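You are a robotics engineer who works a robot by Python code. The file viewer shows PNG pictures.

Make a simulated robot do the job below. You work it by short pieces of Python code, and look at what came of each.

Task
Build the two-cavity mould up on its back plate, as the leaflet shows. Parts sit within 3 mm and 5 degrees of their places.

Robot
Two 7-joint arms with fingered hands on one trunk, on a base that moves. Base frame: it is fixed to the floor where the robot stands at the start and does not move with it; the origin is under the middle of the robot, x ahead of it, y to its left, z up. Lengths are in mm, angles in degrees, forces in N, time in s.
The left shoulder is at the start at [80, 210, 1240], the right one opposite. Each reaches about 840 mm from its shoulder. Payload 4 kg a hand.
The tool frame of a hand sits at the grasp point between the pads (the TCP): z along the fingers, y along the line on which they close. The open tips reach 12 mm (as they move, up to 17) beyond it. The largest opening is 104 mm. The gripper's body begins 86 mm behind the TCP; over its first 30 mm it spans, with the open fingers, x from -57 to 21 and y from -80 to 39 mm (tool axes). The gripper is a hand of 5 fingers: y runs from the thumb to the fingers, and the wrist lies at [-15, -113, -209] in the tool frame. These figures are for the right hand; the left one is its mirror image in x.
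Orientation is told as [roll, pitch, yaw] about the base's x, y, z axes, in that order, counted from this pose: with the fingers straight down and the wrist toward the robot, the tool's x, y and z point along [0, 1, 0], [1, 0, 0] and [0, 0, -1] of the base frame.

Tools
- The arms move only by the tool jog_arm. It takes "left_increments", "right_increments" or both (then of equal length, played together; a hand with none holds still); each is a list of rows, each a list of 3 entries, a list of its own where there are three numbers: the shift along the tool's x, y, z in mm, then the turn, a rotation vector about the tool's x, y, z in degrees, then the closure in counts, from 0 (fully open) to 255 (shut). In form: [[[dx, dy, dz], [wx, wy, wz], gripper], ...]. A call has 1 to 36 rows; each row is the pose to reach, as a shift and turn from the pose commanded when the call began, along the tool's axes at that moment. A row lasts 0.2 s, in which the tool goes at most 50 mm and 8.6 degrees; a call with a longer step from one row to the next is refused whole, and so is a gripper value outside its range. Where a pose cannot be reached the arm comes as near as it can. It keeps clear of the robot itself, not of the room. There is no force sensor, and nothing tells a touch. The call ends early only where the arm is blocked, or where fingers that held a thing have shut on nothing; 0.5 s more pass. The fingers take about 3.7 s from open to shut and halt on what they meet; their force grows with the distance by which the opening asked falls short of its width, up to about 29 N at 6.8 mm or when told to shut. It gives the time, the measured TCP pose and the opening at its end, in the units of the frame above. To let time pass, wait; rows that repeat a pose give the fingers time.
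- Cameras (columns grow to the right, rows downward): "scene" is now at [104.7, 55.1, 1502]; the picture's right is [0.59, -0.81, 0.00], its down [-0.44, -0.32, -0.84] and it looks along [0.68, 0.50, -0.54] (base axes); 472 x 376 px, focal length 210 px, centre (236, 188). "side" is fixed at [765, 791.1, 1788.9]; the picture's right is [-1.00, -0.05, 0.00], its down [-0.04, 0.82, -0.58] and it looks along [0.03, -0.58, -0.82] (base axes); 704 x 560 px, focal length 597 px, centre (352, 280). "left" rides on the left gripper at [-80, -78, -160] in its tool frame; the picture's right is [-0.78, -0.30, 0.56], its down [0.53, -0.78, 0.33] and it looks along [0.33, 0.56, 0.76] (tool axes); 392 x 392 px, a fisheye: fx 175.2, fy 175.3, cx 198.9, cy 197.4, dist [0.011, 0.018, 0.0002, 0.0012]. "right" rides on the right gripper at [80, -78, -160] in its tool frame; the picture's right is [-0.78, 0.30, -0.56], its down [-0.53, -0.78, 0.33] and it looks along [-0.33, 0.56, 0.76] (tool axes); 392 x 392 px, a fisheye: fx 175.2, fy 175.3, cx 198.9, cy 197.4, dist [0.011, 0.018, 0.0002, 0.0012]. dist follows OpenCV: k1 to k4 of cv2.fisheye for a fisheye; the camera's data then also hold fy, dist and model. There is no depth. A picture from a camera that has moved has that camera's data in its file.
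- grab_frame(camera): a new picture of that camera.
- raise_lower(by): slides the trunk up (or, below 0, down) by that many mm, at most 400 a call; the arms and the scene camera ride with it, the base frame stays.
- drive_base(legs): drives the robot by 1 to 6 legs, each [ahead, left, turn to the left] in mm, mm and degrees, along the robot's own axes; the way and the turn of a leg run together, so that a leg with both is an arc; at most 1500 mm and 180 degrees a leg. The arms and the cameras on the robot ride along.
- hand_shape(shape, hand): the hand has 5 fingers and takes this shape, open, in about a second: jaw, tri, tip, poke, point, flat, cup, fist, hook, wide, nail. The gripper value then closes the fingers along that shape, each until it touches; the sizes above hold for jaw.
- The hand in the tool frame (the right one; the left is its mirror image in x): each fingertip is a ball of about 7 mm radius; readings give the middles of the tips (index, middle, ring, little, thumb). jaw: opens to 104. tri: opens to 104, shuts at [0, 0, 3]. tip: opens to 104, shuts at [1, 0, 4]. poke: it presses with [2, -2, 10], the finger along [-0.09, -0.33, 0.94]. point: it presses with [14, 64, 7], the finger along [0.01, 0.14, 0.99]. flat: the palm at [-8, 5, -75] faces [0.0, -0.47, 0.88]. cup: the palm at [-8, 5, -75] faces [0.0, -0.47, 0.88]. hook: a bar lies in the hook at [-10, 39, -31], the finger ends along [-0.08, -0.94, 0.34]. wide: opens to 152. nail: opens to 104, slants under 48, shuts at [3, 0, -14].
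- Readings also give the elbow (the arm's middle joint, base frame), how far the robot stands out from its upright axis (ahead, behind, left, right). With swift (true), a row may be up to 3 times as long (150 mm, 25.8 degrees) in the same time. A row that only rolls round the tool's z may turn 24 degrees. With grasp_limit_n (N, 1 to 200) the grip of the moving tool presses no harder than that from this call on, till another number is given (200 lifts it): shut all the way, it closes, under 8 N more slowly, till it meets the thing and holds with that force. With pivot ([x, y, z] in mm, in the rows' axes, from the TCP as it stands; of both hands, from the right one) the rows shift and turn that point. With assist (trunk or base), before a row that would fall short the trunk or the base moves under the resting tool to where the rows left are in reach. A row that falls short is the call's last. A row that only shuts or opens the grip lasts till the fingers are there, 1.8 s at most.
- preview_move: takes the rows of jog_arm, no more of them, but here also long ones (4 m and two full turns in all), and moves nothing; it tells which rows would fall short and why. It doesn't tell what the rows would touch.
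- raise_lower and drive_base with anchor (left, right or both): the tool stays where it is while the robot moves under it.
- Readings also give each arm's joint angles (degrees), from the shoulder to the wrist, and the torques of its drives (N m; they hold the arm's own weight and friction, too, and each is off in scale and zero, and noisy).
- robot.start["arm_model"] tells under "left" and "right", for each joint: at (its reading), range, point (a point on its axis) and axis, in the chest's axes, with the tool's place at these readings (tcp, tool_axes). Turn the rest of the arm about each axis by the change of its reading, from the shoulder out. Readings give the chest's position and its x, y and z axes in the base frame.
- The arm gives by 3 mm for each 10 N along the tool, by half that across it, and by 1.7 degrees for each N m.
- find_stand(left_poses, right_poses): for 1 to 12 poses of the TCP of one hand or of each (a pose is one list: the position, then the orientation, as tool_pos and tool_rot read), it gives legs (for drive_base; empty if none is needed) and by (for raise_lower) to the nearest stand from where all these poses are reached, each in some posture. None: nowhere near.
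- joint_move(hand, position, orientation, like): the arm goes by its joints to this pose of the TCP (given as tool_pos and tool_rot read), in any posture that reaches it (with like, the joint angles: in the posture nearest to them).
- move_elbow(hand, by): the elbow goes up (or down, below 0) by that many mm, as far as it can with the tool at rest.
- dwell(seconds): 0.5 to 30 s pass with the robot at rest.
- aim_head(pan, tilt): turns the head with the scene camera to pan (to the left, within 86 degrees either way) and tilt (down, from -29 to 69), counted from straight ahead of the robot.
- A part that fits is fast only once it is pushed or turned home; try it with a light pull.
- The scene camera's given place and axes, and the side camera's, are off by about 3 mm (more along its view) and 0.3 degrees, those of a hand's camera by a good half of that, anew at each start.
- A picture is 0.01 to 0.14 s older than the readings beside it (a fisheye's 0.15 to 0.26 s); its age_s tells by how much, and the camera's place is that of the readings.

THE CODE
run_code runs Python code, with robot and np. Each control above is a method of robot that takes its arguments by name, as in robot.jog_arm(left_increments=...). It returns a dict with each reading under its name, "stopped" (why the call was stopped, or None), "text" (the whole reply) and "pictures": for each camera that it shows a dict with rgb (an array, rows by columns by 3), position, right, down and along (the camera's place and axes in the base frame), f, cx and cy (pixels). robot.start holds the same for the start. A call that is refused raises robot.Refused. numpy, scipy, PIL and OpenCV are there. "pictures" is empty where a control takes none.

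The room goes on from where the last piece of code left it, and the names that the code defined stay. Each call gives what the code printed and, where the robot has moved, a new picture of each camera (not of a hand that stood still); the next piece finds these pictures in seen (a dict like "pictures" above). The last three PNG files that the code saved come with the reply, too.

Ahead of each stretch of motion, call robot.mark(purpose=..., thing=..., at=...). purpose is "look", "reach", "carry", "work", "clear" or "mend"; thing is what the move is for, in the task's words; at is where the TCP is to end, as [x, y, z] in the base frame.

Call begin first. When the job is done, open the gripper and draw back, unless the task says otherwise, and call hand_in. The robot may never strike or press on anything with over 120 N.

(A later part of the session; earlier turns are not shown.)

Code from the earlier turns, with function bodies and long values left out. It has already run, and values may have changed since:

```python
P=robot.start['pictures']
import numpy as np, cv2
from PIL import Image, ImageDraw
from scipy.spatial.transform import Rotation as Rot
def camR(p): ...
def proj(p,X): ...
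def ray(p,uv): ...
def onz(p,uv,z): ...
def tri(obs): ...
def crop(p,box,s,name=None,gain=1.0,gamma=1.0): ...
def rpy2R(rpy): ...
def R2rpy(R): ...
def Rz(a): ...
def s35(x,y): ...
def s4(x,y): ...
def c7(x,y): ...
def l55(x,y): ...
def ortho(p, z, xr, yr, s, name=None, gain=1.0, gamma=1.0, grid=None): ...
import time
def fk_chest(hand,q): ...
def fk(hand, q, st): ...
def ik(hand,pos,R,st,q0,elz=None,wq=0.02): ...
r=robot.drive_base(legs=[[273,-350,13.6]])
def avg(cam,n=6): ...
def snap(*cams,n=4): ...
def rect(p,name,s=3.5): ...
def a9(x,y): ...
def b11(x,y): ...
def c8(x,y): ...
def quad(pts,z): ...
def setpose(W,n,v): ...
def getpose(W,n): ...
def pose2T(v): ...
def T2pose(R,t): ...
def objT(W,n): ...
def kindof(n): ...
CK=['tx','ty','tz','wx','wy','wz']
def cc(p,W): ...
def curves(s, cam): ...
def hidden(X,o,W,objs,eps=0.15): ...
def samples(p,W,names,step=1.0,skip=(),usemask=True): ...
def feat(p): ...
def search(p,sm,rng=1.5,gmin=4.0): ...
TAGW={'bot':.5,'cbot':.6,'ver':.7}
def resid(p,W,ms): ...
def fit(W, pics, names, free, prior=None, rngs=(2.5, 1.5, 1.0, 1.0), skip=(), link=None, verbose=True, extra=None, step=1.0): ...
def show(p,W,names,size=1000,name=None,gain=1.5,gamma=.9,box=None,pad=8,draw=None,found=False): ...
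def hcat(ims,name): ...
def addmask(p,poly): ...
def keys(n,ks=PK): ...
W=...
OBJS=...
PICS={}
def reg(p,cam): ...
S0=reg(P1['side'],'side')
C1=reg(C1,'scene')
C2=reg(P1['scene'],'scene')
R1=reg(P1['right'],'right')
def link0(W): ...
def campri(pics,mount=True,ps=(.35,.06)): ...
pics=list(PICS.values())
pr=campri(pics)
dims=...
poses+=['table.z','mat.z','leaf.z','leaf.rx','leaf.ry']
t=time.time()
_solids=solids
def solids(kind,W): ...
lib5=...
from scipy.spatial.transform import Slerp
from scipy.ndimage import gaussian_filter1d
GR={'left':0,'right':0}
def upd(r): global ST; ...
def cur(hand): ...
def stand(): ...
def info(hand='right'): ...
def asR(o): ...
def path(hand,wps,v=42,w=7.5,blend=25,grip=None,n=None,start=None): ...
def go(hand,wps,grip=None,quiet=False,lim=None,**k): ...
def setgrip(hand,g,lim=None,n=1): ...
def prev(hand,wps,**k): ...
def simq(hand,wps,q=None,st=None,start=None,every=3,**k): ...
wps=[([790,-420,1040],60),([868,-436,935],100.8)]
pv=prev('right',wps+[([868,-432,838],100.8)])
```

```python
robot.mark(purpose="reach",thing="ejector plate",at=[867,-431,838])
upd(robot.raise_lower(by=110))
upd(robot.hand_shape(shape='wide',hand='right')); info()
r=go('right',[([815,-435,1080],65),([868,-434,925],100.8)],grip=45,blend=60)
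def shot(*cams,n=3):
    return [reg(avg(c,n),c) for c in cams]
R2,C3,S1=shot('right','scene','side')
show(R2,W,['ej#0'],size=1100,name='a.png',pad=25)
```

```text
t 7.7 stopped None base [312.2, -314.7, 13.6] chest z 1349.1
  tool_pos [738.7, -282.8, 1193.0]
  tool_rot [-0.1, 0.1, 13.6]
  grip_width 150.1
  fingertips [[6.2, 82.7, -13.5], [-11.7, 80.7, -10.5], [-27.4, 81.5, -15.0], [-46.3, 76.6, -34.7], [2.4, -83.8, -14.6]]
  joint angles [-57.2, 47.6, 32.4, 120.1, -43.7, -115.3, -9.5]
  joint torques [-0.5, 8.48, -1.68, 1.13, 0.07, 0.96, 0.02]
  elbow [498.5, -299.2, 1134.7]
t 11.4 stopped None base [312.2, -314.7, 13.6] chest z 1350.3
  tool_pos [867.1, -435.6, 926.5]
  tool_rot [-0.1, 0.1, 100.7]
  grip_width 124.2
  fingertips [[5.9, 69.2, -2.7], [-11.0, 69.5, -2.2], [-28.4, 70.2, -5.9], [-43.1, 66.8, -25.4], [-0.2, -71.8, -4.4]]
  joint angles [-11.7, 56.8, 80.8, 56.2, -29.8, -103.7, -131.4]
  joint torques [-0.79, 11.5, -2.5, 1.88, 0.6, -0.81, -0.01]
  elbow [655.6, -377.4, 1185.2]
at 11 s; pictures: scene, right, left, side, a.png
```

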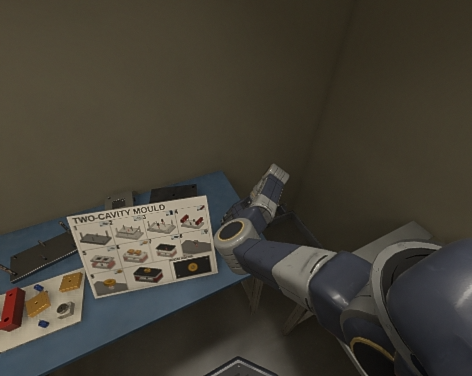

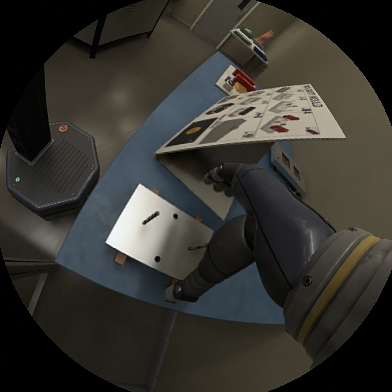

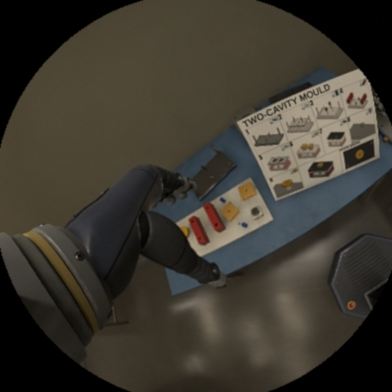

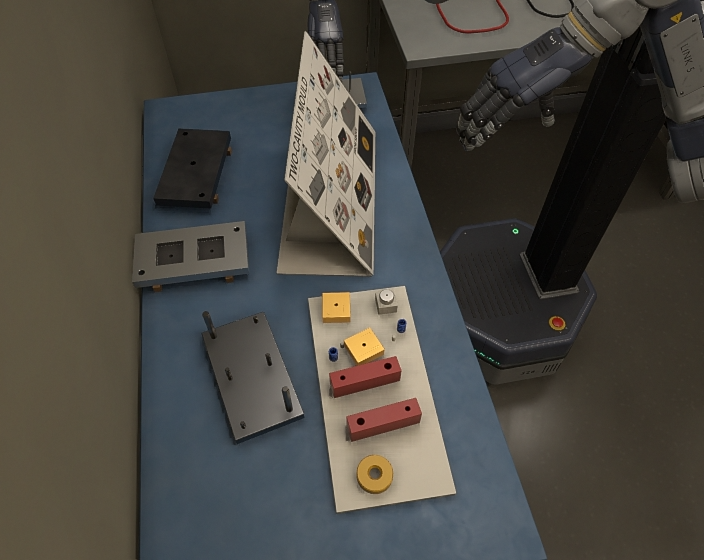

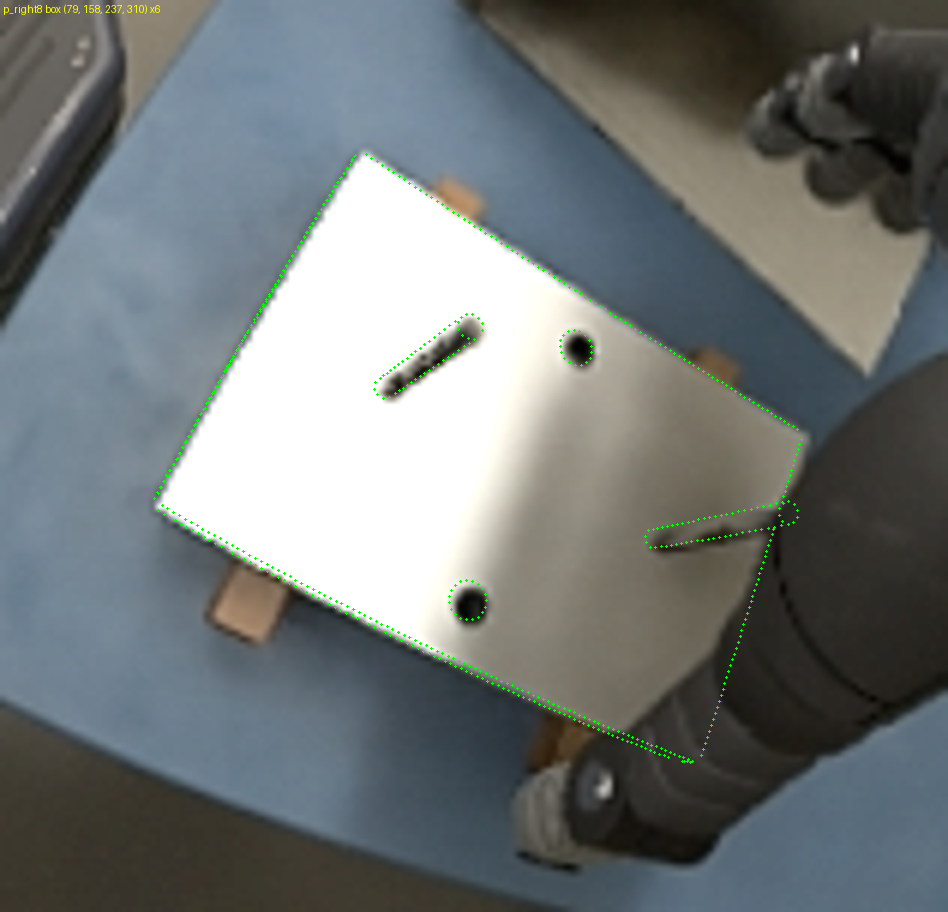

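```python
GAM=2.2
def search(p,sm,rng=1.5,gmin=4.0):
    F=((feat(p)/255)**GAM).astype(np.float32); ds=np.arange(-rng-.5,rng+.501,.125); out=[]
    for s in sm:
        G=s['uv'][:,None,:]+ds[None,:,None]*s['nrm'][:,None,:]-.5; tg=np.c_[s['nrm'][:,1],-s['nrm'][:,0]][:,None,:]
        offs=(0,) if s['tag'] in('hole','ctop','cbot') else (-.8,0,.8)
        prof=np.mean([cv2.remap(F,(G+k*tg)[...,0].astype(np.float32),(G+k*tg)[...,1].astype(np.float32),cv2.INTER_CUBIC) for k in offs],0)
        mean=np.maximum(prof.mean((1,2)),1e-3); sc=255/GAM*mean**(1/GAM-1)
        g=np.linalg.norm(prof[:,8:]-prof[:,:-8],axis=2)/1.73*sc[:,None]; d=ds[4:-4]
        pk=np.zeros_like(g); pk[:,1:-1]=np.where((g[:,1:-1]>=g[:,:-2])&(g[:,1:-1]>g[:,2:]),g[:,1:-1],0)
        i=np.argmax(pk*np.exp(-.5*(d/(rng*.8))**2),1); ar=np.arange(len(i)); gm=pk[ar,i]; i=np.clip(i,1,len(d)-2)
        den=g[ar,i-1]-2*g[ar,i]+g[ar,i+1]; off=d[i]+.125*np.clip(.5*(g[ar,i-1]-g[ar,i+1])/np.where(np.abs(den)<1e-6,-1e-6,den),-.5,.5)
        ok=gm>gmin
        if ok.any():
            out.append(dict(s,t=s['t'][ok],nrm=s['nrm'][ok],uv=s['uv'][ok],m=(s['uv']+off[:,None]*s['nrm'])[ok],off=off[ok],w=np.sqrt(np.clip(gm[ok]/20,0,1))*TAGW.get(s['tag'],1)*p.get('w',1)))
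    return out
def handballs(st,hand):
    m=1 if hand=='right' else -1; T=np.array(st[hand+'_fingertips'],float); T[:,0]*=m
    grp=[]
    for i,kx in enumerate((12,-10,-30,-48)):
        k=np.array([kx,24,-80.]); mid=(k+T[i])/2; L=np.linalg.norm(T[i]-k); bul=np.sqrt(max(0,(52 if i<3 else 42)**2-(L/2)**2))*.9
        mid=mid+np.array([0,bul,0])
        grp+=[[(T[i],8),(mid,10)],[(mid,10),(k,12)]]
    grp.append([(T[4],9),(T[4]*.75+np.array([8,-35,-90])*.25+[0,-4,0],11),(T[4]*.4+np.array([8,-35,-90])*.6+[0,-3,0],14),(np.array([8,-32,-88.]),15)])
    grp.append([(np.array([12,24,-80.]),12),(np.array([-48,24,-80.]),12),(np.array([0,-38,-128.]),22),(np.array([-30,-38,-128.]),22)])
    grp.append([(np.array([-15,-60,-140.]),38),(np.array([-15,-113,-209.]),48)])
    grp.append([(np.array([80,-82,-166.]),20)]); grp.append([(np.array([80,-82,-166.]),7),(np.array([-15,-82,-166.]),7)])
    p=np.array(st[hand+'_tool_pos']);R=rpy2R(st[hand+'_tool_rot'])
    out=[[(p+R@(c*[m,1,1]),r) for c,r in g] for g in grp]
    el=np.array(st[hand+'_elbow']); sh=np.array(st['chest position'])+np.array(st['chest axes']).T@[78,-210*m,0]
    out+=[[(out[10][1][0],48),(el,52)],[(el,52),(sh,60)],[(sh+[0,0,50],95)]]
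    return out
def automask(p,st,grow=1.5):
    q=cc(p,W); H,Wd=p['rgb'].shape[:2]; m=np.zeros((H,Wd),np.uint8)
    for hand in ('left','right'):
        G=handballs(st,hand)
        if p['cam']==hand: G=G[:9]
        for g in G:
            pts=[]
            for c,r in g:
                d=c-q['position']; n=np.linalg.norm(d); d/=n
                if d@q['along']<.15: continue
                a=np.cross(d,[.3,.5,.8]);a/=np.linalg.norm(a);b=np.cross(d,a); an=np.linspace(0,6.28,16)[:,None]
                pts.append(proj(q,c+(r+grow*n/p['f'])*(np.cos(an)*a+np.sin(an)*b)))
            if pts: cv2.fillConvexPoly(m,cv2.convexHull(np.round(np.concatenate(pts)-.5).astype(np.int32)),1)
    p['mask']=m>0
    if p['cam'] in('left','right'):
        poly=[(230,178),(238,162),(268,164),(340,224),(392,230),(392,392),(300,392),(280,310),(252,275),(246,215),(230,200)]
        addmask(p,poly if p['cam']=='right' else [(394-x,y) for x,y in poly])
def shot(*cams,n=3):
    out=[]
    for c in cams:
        p=reg(avg(c,n),c); p['st']={k:v for k,v in ST.items() if k!='pictures'}; automask(p,ST); out.append(p)
    return out
for p in (R2,C3,S1): p['st']=dict(ST); automask(p,ST)
L2,=shot('left')
def showmask(p,s=2):
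    a=np.clip(p['rgb']*1.5,0,255); a[p['mask'],0]=a[p['mask'],0]*.5+127
    return Image.fromarray(a.astype(np.uint8)).resize((a.shape[1]*s,a.shape[0]*s))
hcat([showmask(R2),showmask(S1,1)],'b.png')
pics=[p for p in PICS.values() if p is not S1]
pr.update(campri(pics)); pr['ej_hr']=(4.5,1); pr['ejp_r']=(2.5,1)
W['ins#B0.yaw']=122
Wb=dict(W)
for GAM in (1.0,2.2):
    W=dict(Wb)
    sd=fit(W,pics,OBJS,list(pr)+poses,pr,rngs=(1.5,1,1),link=link0,step=1.2,skip=(('mat','bot'),('mat','ver')))
show(R2,W,['ej#0'],size=1100,name='a.png',pad=15,gain=1,found=True)
```

```text
n 13958 med|r| 0.11 [('p_side0', 3500, 0.1), ('p_scene1', 1017, 0.11), ('p_scene2', 1202, 0.11), ('p_scene3', 1048, 0.09), ('p_right4', 1072, 0.1), ('p_right5', 540, 0.09), ('p_left6', 1116, 0.12), ('p_left7', 902, 0.13), ('p_right8', 1154, 0.11), ('p_scene9', 1321, 0.11), ('p_left11', 1086, 0.13)]
side.tx=-2.86(1.03)  side.ty=-0.54(0.93)  side.tz=-2.87(1.28)  side.wx=-0.12(0.03)  side.wy=0.11(0.04)  side.wz=-0.13(0.04)  scene.tx=-2.46(0.61)  scene.ty=-4.95(0.93)  scene.tz=5.12(0.93)  scene.wx=-0.01(0.05)  scene.wy=-0.26(0.05)  scene.wz=-0.03(0.05)  right.tx=1.74(0.70)  right.ty=1.03(0.52)  right.tz=2.06(0.87)  right.wx=-0.01(0.05)  right.wy=-0.16(0.05)  right.wz=0.01(0.05)  left.tx=1.27(0.73)  left.ty=1.67(0.68)  left.tz=-0.40(0.93)  left.wx=-0.03(0.06)  left.wy=0.08(0.06)  left.wz=0.07(0.05)  Pa=60.04(0.09)  Pb=110.31(0.13)  back_t=18.06(0.24)  ha=40.05(0.13)  hb=93.12(0.15)  da=40.21(0.20)  ga=36.18(0.15)  pil_r=5.78(0.10)  pil_h=78.70(0.50)  dow_r=3.74(0.20)  dow_h=15.40(0.60)  gui_r=3.67(0.14)  gui_h=34.60(0.50)  ej_a=50.60(0.12)  ej_b=74.23(0.19)  ej_t=11.94(0.50)  pb=40.10(0.13)  ejp_h=56.86(0.74)  ri_a=59.90(0.13)  ri_b=14.76(0.06)  ri_t=39.30(0.19)  ri_o=-0.03(0.17)  ri_R=6.09(0.16)  ri_r=4.26(0.18)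  cav_t=20.05(0.36)  cav_r=5.87(0.25)  po_a=27.77(0.17)  po_b=26.51(0.16)  top_t=21.56(0.45)  top_cr=5.86(0.49)  top_r=5.78(0.34)  in_a=25.62(0.11)  in_b=27.17(0.10)  in_t=19.79(0.20)  in_r=3.29(0.20)  sp_R=7.56(0.10)  sp_h=25.97(0.28)  sp_r=6.78(0.18)  rg_R=29.09(0.11)  rg_h=14.52(0.34)  rg_r=11.81(0.16)  bu_R=13.60(0.14)  bu_h=10.11(0.40)  st_a=17.86(0.15)  st_b=17.61(0.18)  st_t=23.38(0.30)  mat_a=95.34(0.12)  mat_b=200.71(0.22)  tab_a=299.86(0.28)  tab_b=600.31(0.68)  lf_a=150.96(0.17)  lf_b=210.82(0.21)  bat=16.57(0.43)  ej_hr=4.26(0.19)  ejp_r=2.50(0.12)  back.x=966.72(0.58)  back.y=329.01(0.56)  back.yaw=25.66(0.08)  cav#0.x=1120.22(0.57)  cav#0.y=80.67(0.53)  cav#0.yaw=-78.13(0.10)  top#0.x=1163.15(0.58)  top#0.y=-161.05(0.63)  top#0.yaw=-1.56(0.12)  riser#A0.x=764.16(0.53)  riser#A0.y=335.64(0.54)  riser#A0.yaw=198.63(0.13)  riser#B0.x=730.66(0.57)  riser#B0.y=411.32(0.59)  riser#B0.yaw=18.71(0.13)  ins#A0.x=823.69(0.48)  ins#A0.y=189.84(0.48)  ins#A0.yaw=4.22(0.39)  ins#B0.x=768.56(0.50)  ins#B0.y=272.50(0.52)  ins#B0.yaw=121.83(0.39)  stand.x=729.77(0.46)  stand.y=174.82(0.48)  stand.yaw=11.01(0.64)  bush#0.x=730.19(0.48)  bush#0.y=175.31(0.49)  spring#A0.x=822.46(0.54)  spring#A0.y=291.19(0.55)  spring#B0.x=700.99(0.48)  spring#B0.y=226.63(0.50)  ring#0.x=742.93(0.62)  ring#0.y=497.94(0.66)  mat.x=746.75(0.52)  mat.y=342.05(0.56)  mat.yaw=11.50(0.06)  ej#0.x=868.26(0.45)  ej#0.y=-431.81(0.48)  ej#0.yaw=100.76(0.11)  leaf.x=834.25(0.37)  leaf.y=-107.68(0.39)  leaf.yaw=0.90(0.05)  table.x=914.36(0.47)  table.y=93.36(0.65)  table.yaw=13.73(0.04)  table.z=818.73(1.08)  mat.z=829.57(1.08)  leaf.z=955.69(1.04)  leaf.rx=-0.12(0.04)  leaf.ry=-60.01(0.06)
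n 13996 med|r| 0.10 [('p_side0', 3518, 0.1), ('p_scene1', 1009, 0.11), ('p_scene2', 1205, 0.1), ('p_scene3', 1062, 0.09), ('p_right4', 1071, 0.11), ('p_right5', 538, 0.08), ('p_left6', 1116, 0.1), ('p_left7', 903, 0.11), ('p_right8', 1162, 0.11), ('p_scene9', 1330, 0.11), ('p_left11', 1082, 0.1)]
side.tx=-2.04(1.02)  side.ty=-0.73(0.93)  side.tz=-1.98(1.28)  side.wx=-0.11(0.03)  side.wy=0.06(0.04)  side.wz=-0.08(0.04)  scene.tx=-2.18(0.61)  scene.ty=-5.21(0.92)  scene.tz=5.52(0.93)  scene.wx=-0.02(0.05)  scene.wy=-0.27(0.05)  scene.wz=-0.01(0.05)  right.tx=1.72(0.70)  right.ty=1.20(0.52)  right.tz=2.29(0.87)  right.wx=0.02(0.05)  right.wy=-0.15(0.05)  right.wz=0.04(0.05)  left.tx=1.07(0.73)  left.ty=1.53(0.68)  left.tz=-0.47(0.93)  left.wx=-0.03(0.06)  left.wy=0.11(0.06)  left.wz=0.07(0.05)  Pa=60.01(0.09)  Pb=110.25(0.13)  back_t=18.79(0.24)  ha=40.01(0.13)  hb=93.15(0.15)  da=40.18(0.19)  ga=36.19(0.15)  pil_r=5.96(0.10)  pil_h=78.11(0.50)  dow_r=3.87(0.19)  dow_h=14.83(0.59)  gui_r=3.92(0.13)  gui_h=34.00(0.49)  ej_a=50.22(0.12)  ej_b=73.79(0.18)  ej_t=11.49(0.50)  pb=39.91(0.12)  ejp_h=56.30(0.67)  ri_a=59.97(0.13)  ri_b=14.80(0.06)  ri_t=39.99(0.19)  ri_o=0.02(0.17)  ri_R=6.39(0.15)  ri_r=4.55(0.17)  cav_t=19.83(0.36)  cav_r=6.22(0.25)  po_a=28.02(0.17)  po_b=26.82(0.15)  top_t=21.81(0.45)  top_cr=6.28(0.47)  top_r=6.14(0.34)  in_a=25.57(0.11)  in_b=27.11(0.10)  in_t=20.23(0.20)  in_r=3.53(0.20)  sp_R=8.01(0.09)  sp_h=26.35(0.27)  sp_r=7.41(0.16)  rg_R=28.44(0.11)  rg_h=15.76(0.33)  rg_r=11.62(0.18)  bu_R=14.06(0.14)  bu_h=9.76(0.40)  st_a=17.94(0.15)  st_b=17.74(0.18)  st_t=23.94(0.30)  mat_a=94.97(0.12)  mat_b=200.27(0.22)  tab_a=299.43(0.28)  tab_b=599.30(0.68)  lf_a=150.44(0.17)  lf_b=210.28(0.21)  bat=16.92(0.43)  ej_hr=4.67(0.19)  ejp_r=2.76(0.11)  back.x=966.81(0.58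)  back.y=328.69(0.56)  back.yaw=25.63(0.08)  cav#0.x=1120.18(0.57)  cav#0.y=80.28(0.52)  cav#0.yaw=-78.18(0.09)  top#0.x=1163.02(0.58)  top#0.y=-161.04(0.62)  top#0.yaw=-1.57(0.12)  riser#A0.x=764.33(0.53)  riser#A0.y=335.51(0.54)  riser#A0.yaw=198.58(0.13)  riser#B0.x=730.95(0.57)  riser#B0.y=411.12(0.59)  riser#B0.yaw=18.68(0.12)  ins#A0.x=824.00(0.48)  ins#A0.y=189.81(0.48)  ins#A0.yaw=4.44(0.40)  ins#B0.x=768.78(0.50)  ins#B0.y=272.34(0.52)  ins#B0.yaw=121.90(0.39)  stand.x=730.01(0.46)  stand.y=174.62(0.48)  stand.yaw=11.08(0.64)  bush#0.x=730.46(0.47)  bush#0.y=175.19(0.49)  spring#A0.x=822.64(0.53)  spring#A0.y=290.86(0.55)  spring#B0.x=701.24(0.48)  spring#B0.y=226.42(0.50)  ring#0.x=742.55(0.62)  ring#0.y=497.65(0.66)  mat.x=747.07(0.52)  mat.y=341.85(0.56)  mat.yaw=11.50(0.06)  ej#0.x=868.13(0.44)  ej#0.y=-431.77(0.48)  ej#0.yaw=100.75(0.11)  leaf.x=834.42(0.37)  leaf.y=-107.81(0.39)  leaf.yaw=0.89(0.05)  table.x=914.72(0.47)  table.y=92.94(0.64)  table.yaw=13.72(0.04)  table.z=818.96(1.08)  mat.z=829.65(1.08)  leaf.z=955.89(1.04)  leaf.rx=-0.08(0.04)  leaf.ry=-59.99(0.06)
at 11 s; pictures: b.png, a.png
```

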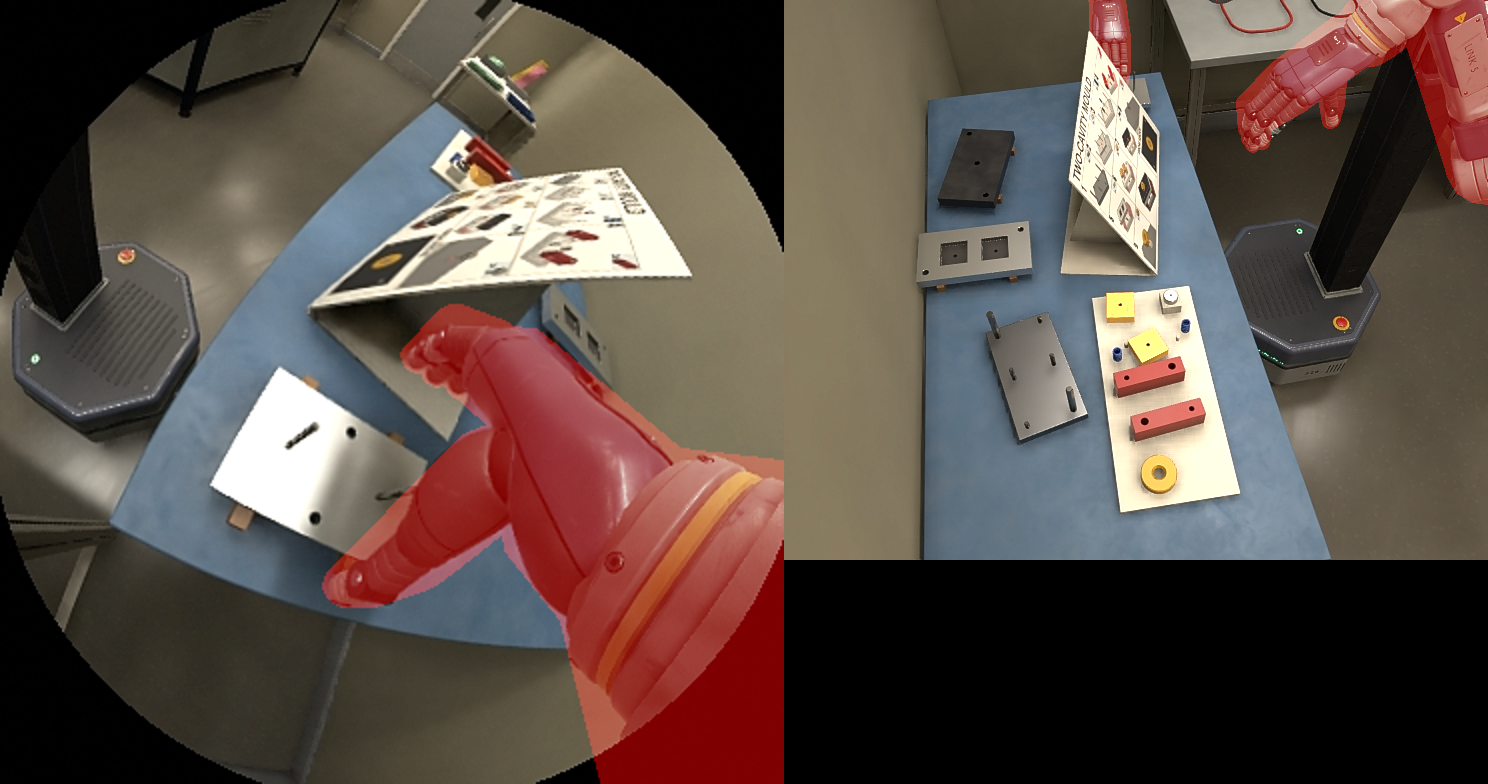

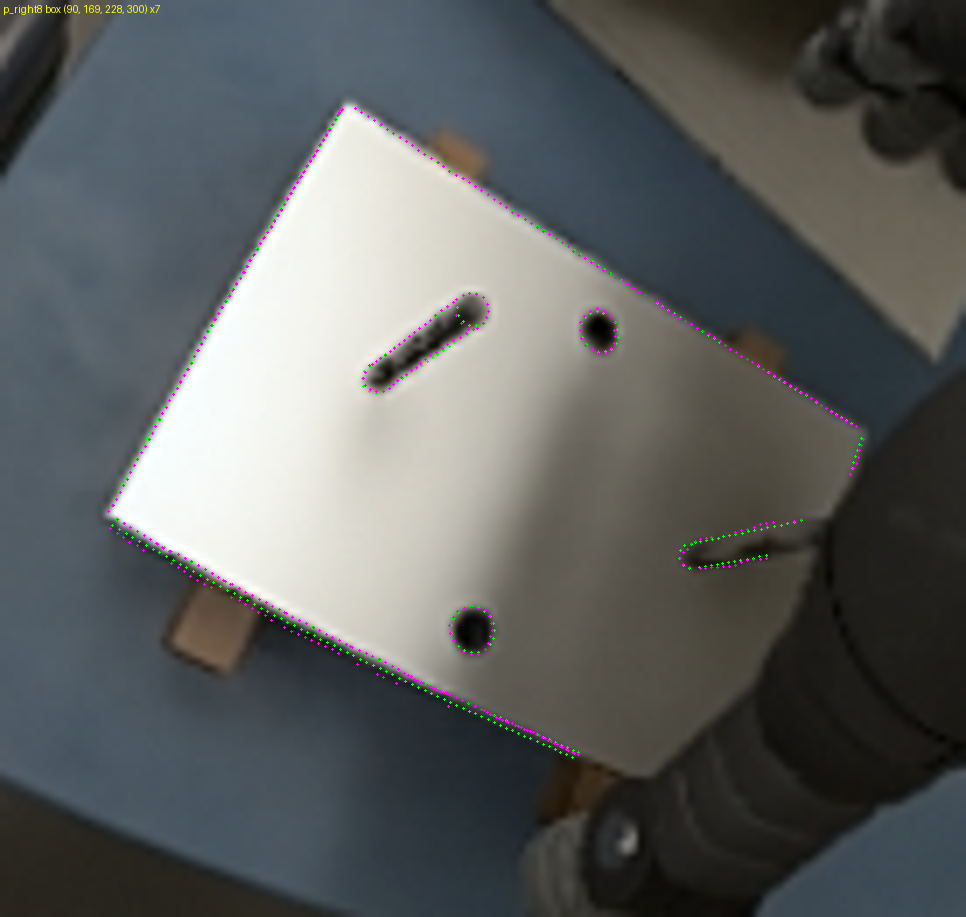

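```python
yaw=W['ej#0.yaw']; Rg=asR(yaw); tg=np.array([W['ej#0.x'],W['ej#0.y'],844.8])+Rg@[2,0.3,0]
robot.mark(purpose="reach",thing="ejector plate",at=tg.tolist())
go('right',[(tg+[0,0,40],yaw),(tg,yaw)],v=25)
R3,S2=shot('right','side')
def tips(p,im,box,sc,hand='right'):
    st=p['st']; T=np.array(st[hand+'_fingertips'])@rpy2R(st[hand+'_tool_rot']).T+st[hand+'_tool_pos']; q=cc(p,W); d=ImageDraw.Draw(im)
    for X in T:
        u,v=(proj(q,X)[0]-box[:2])*sc; r=7*p['f']/np.linalg.norm(X-q['position'])*sc; d.ellipse([u-r,v-r,u+r,v+r],outline=(255,255,0))
    return im
box=(90,150,260,330); tips(R3,show(R3,W,['ej#0'],size=1080,box=box,gain=1.2),box,6).save('a.png')
```

```text
t 12.9 stopped None base [312.2, -314.7, 13.6] chest z 1350.3
  tool_pos [865.4, -432.1, 843.9]
  tool_rot [0.0, 0.1, 100.7]
  grip_width 124.2
  fingertips [[5.9, 69.2, -2.7], [-11.0, 69.5, -2.2], [-28.4, 70.2, -5.9], [-43.1, 66.8, -25.4], [-0.2, -71.8, -4.4]]
  joint angles [-5.5, 51.2, 79.9, 40.8, -27.0, -90.8, -131.5]
  joint torques [-0.3, 11.66, -1.45, 1.69, 0.71, -0.63, 0.02]
  elbow [651.3, -405.7, 1160.6]
at 13 s; pictures: scene, right, side, a.png
```

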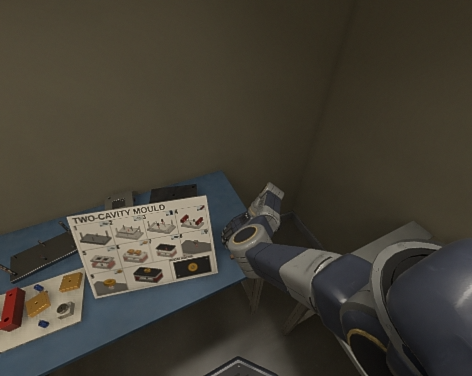

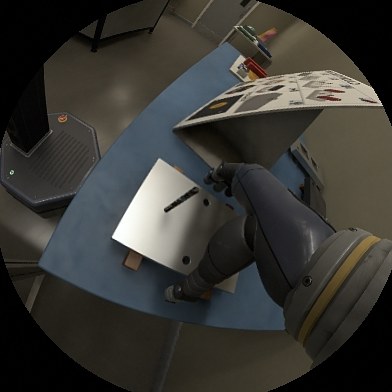

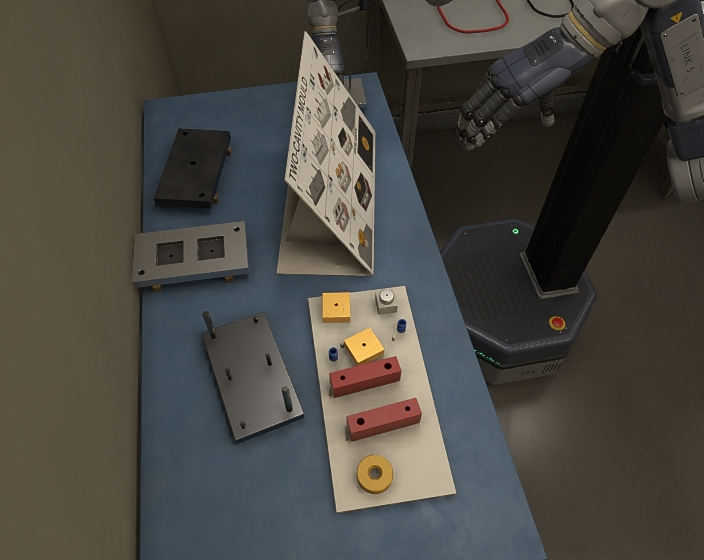

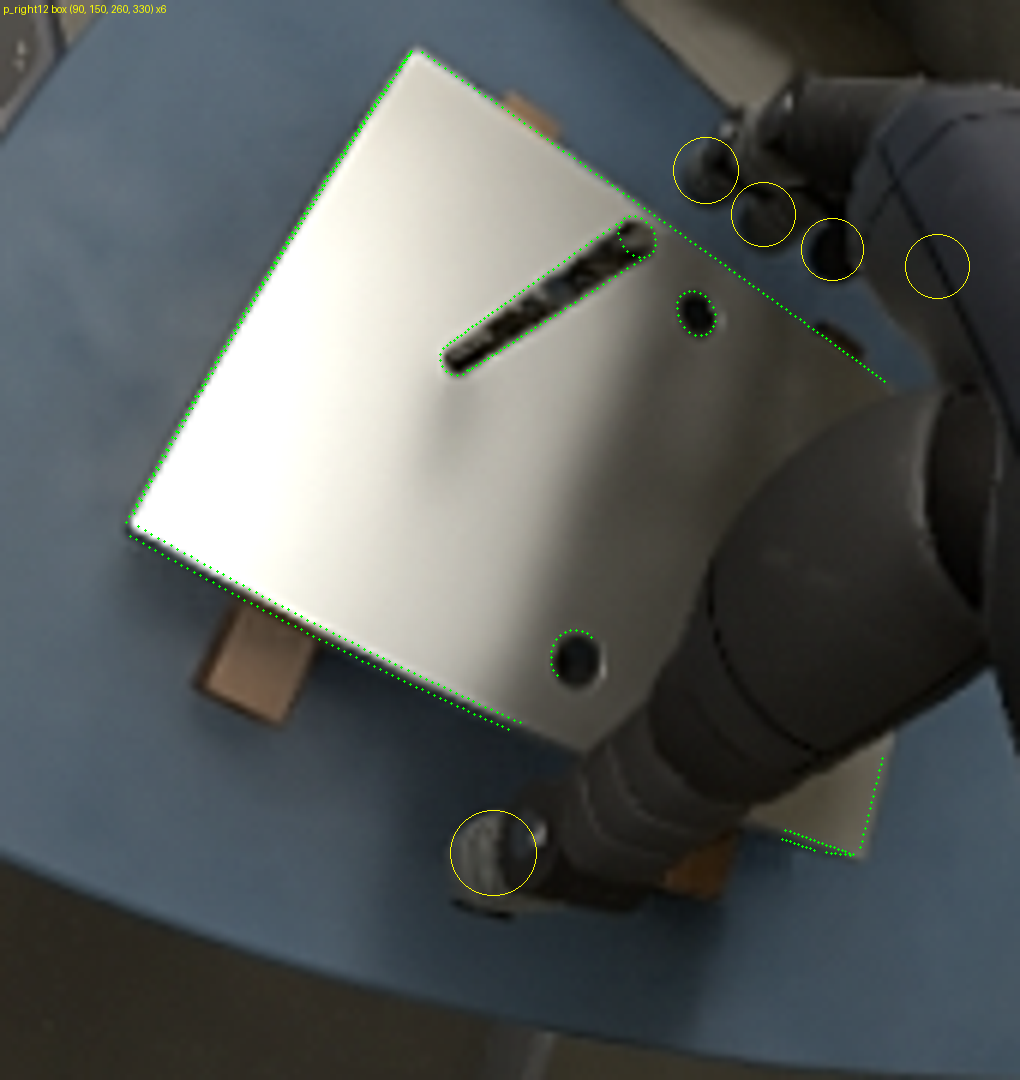

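```python
setgrip('right',255)
R4,=shot('right')
robot.mark(purpose="carry",thing="ejector plate",at=[966.8,328.7,848])
p,Rc=cur('right')
go('right',[(p+[0,0,40],Rc)],v=12)
R5,=shot('right')
hcat([tips(q,show(q,W,['ej#0'],size=720,box=box,gain=1.2),box,4) for q in (R4,R5)],'a.png')
```

```text
t 14.8 stopped None base [312.2, -314.7, 13.6] chest z 1351.0
  tool_pos [864.9, -432.4, 846.1]
  tool_rot [0.0, 0.4, 100.6]
  grip_width 93.5
  fingertips [[6.2, 53.0, 4.3], [-10.5, 52.1, 3.7], [-28.1, 53.4, 0.1], [-43.3, 49.4, -15.7], [0.4, -57.6, 2.5]]
  joint angles [-5.6, 51.4, 79.8, 40.9, -27.1, -90.9, -131.4]
  joint torques [-0.77, 10.6, -1.41, 1.73, 0.4, -0.28, 0.05]
  elbow [652.0, -409.3, 1161.0]
STOPPED stopped in row 5 (right hand): the held thing left the tool; the commanded pose is now the measured one
t 16.1 stopped stopped in row 5 (right hand): the held thing left the tool; the commanded pose is now the measured one base [312.2, -314.7, 13.6] chest z 1350.6
  tool_pos [865.2, -432.1, 879.6]
  tool_rot [0.2, 0.1, 100.8]
  grip_width 17.9
  fingertips [[6.0, 13.7, 4.0], [-10.1, 19.3, 4.0], [-27.1, 43.2, 0.6], [-41.9, 33.9, -12.0], [-0.7, -13.7, 2.9]]
  joint angles [-9.1, 53.7, 81.5, 48.4, -28.6, -96.7, -131.7]
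  joint torques [0.09, 11.55, -1.95, 1.38, 0.48, -0.61, 0.07]
  elbow [658.2, -391.2, 1168.3]
at 16 s; pictures: scene, right, side, a.png
```

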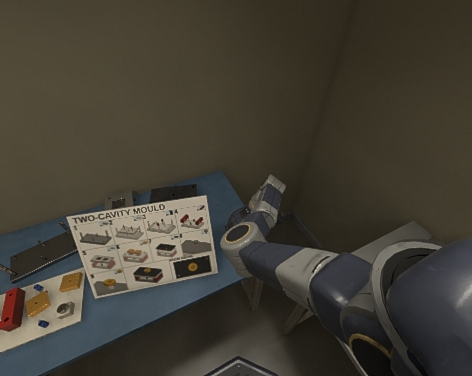

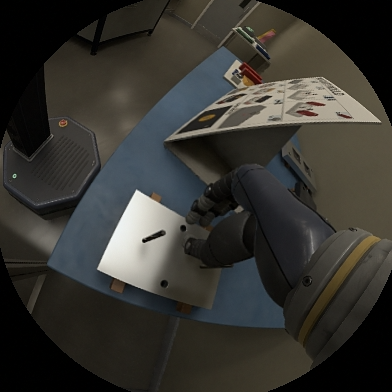

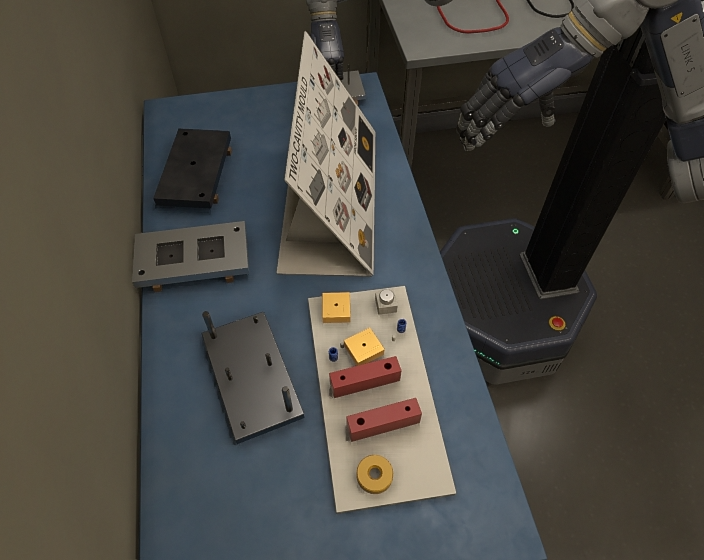

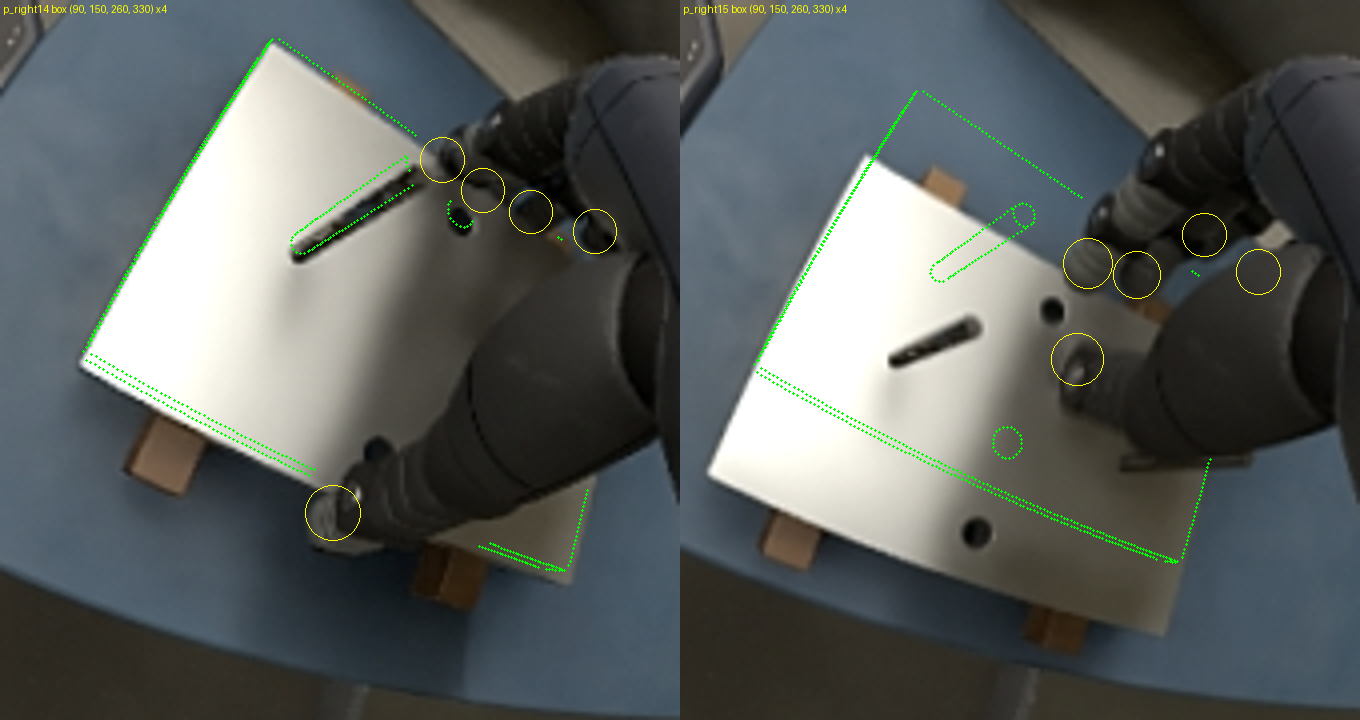

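```python
def swap(p,a,b): p['objs']=[b if n==a else n for n in p['objs']]
def clone(a,b,d=(0,0,0,0,0,0)): setpose(W,b,getpose(W,a)+np.array(d))
clone('ej#0','ej#g',(0.5,-3,0,0,0,0)); swap(R4,'ej#0','ej#g')
clone('ej#0','ej#1',(4,-25,0,0,0,0)); swap(R5,'ej#0','ej#1'); OBJS[OBJS.index('ej#0')]='ej#1'
q=cc(R5,W); h1=onz(q,(90+(1052-680)/4,150+310/4),847.4); h2=onz(q,(90+(977-680)/4,150+532/4),847.4); print(h1,h2,np.linalg.norm(h1-h2))
setpose(W,'ej#1',[*(h1+h2)/2,np.degrees(np.arctan2(*(h1-h2)[1::-1]))])
S3,=shot('side')
pp=campri([R3,R4,R5],mount=False)
fit(W,[R3,R4,R5,S3],['ej#0','ej#g','ej#1','leaf','table'],list(pp)+keys('ej#g')+keys('ej#1'),pp)
for p,n in ((R3,'ej#0'),(R4,'ej#g')):
    R,t=objT(W,n); st=p['st']; T=np.array(st['right_fingertips'])@rpy2R(st['right_tool_rot']).T+st['right_tool_pos']; print(((T-t)@R))
Sst=reg(P['side'],'side'); Sst['st']=robot.start
bx=(520,60,620,135); im1=tips(Sst,crop(Sst,bx,10,gain=2),bx,10)
bx=(445,60,565,160); im2=tips(S3,crop(S3,bx,8,gain=2),bx,8,'left')
im1.save('a.png'); im2.save('b.png')
show(R5,W,['ej#1'],size=1000,name='c.png',gain=1.2,pad=30,draw=['ej#1','table'])
```

```text
[ 864.05 -423.89  847.4 ] [ 880.97 -494.53  847.4 ] 72.63537787079949
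n 3207 med|r| 0.10 [('p_right12', 887, 0.12), ('p_right14', 828, 0.11), ('p_right15', 886, 0.08), ('p_side16', 606, 0.09)]
ej#g.x=869.24(0.16)  ej#g.y=-435.42(0.15)  ej#g.z=848.31(0.32)  ej#g.yaw=100.62(0.07)  ej#g.rx=-0.45(0.17)  ej#g.ry=-0.25(0.26)  ej#1.x=873.28(0.13)  ej#1.y=-459.71(0.14)  ej#1.z=847.67(0.24)  ej#1.yaw=102.91(0.07)  ej#1.rx=-0.41(0.13)  ej#1.ry=-0.07(0.14)
[[ 69.39   8.59  -0.89]
 [ 69.68  -8.32  -1.39]
 [ 70.37 -25.72   2.31]
 [ 66.99 -40.41  21.81]
 [-71.61   2.61   1.06]]
[[ 56.71   9.95  -7.06]
 [ 55.81  -6.75  -6.58]
 [ 57.14 -24.38  -3.13]
 [ 53.32 -39.7   12.59]
 [-53.87   4.16  -4.04]]
at 17 s; pictures: a.png, b.png, c.png
```

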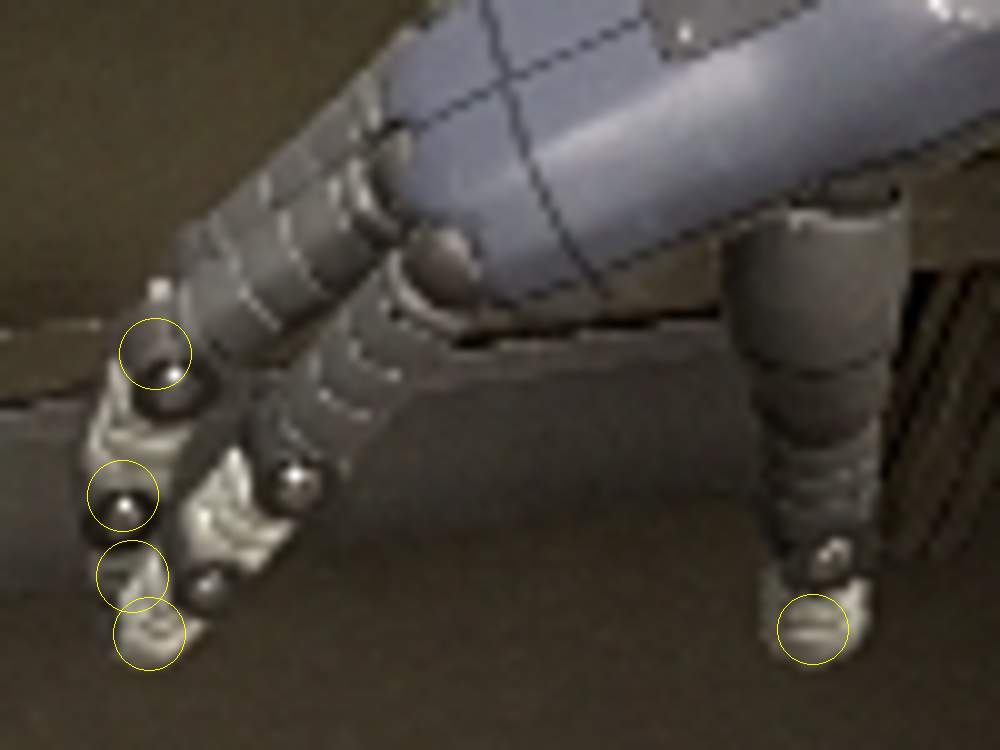

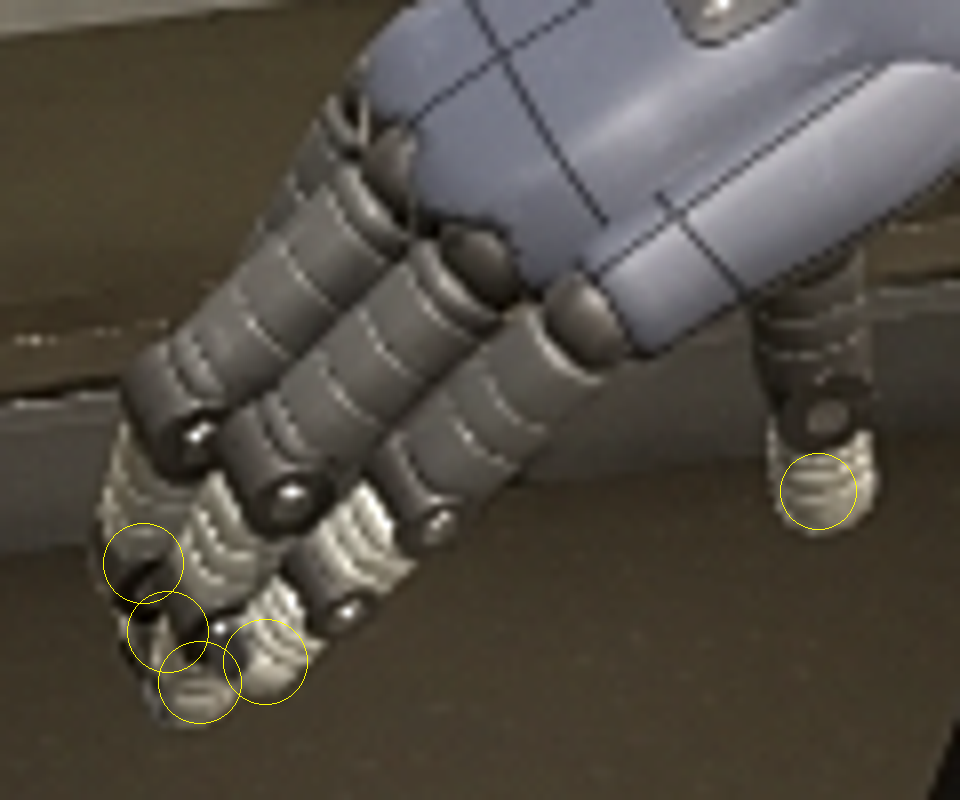

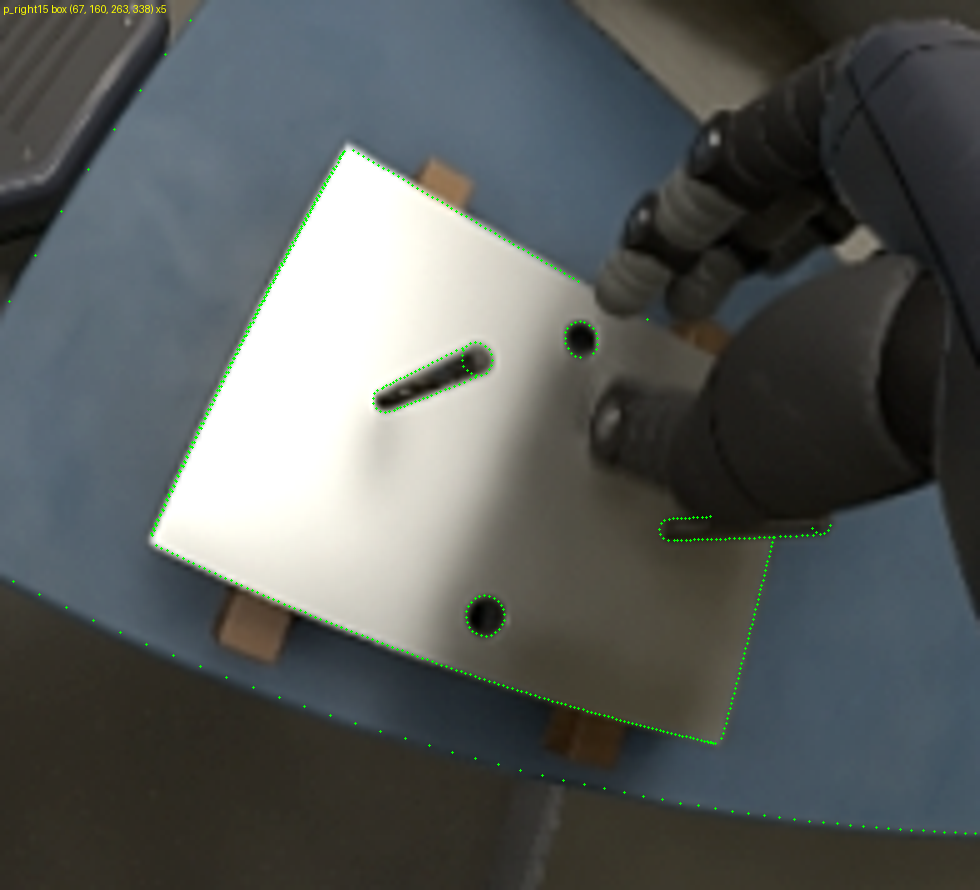

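```python
q=cc(Sst,W); Rt=rpy2R(robot.start['right_tool_rot']); pt=np.array(robot.start['right_tool_pos'])
def ontool(q,uv,Rt,pt,x):
    o,d=ray(q,uv); o=Rt.T@(o-pt); d=Rt.T@d; return o+d*(x-o[0])/d[0]
for n,(u,v),x in [('itip',(148,633),6),('iDIP',(205,585),13),('iPIP',(297,478),17),('iMCP',(440,265),14),('ttip',(813,629),0),('tIP',(830,555),8),('tmid',(820,430),2),('tbase',(812,220),5),('tin1',(762,620),0),('tin2',(765,540),0),('tin3',(755,420),2),('tin4',(725,250),5)]:
    print(n,ontool(q,(520+u/10,60+v/10),Rt,pt,x))
hcat([crop(p,(150,220,260,320),6,gain=2.5,gamma=.8) for p in (R3,R4)],'a.png')
hcat([crop(p,(170,150,270,250),6,gain=2.5,gamma=.8) for p in (R3,R4)],'b.png')
print([p['st']['right_joint torques'] for p in (R2,R3,R4,R5)])
```

```text
itip [ 6.   58.89  2.69]
iDIP [ 13.    54.04 -14.15]
iPIP [ 17.    45.82 -40.9 ]
iMCP [ 14.    33.16 -82.59]
ttip [ -0.   -59.18   1.92]
tIP [  8.   -52.86 -20.97]
tmid [  2.   -44.92 -42.58]
tbase [  5.   -27.97 -86.95]
tin1 [ -0.   -49.65   0.29]
tin2 [  0.   -44.34 -17.28]
tin3 [  2.   -33.32 -44.23]
tin4 [  5.   -15.8  -80.58]
[[-0.79, 11.5, -2.5, 1.88, 0.6, -0.81, -0.01], [-0.3, 11.66, -1.45, 1.69, 0.71, -0.63, 0.02], [-0.77, 10.6, -1.41, 1.73, 0.4, -0.28, 0.05], [0.09, 11.55, -1.95, 1.38, 0.48, -0.61, 0.07]]
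at 17 s; pictures: a.png, b.png
```

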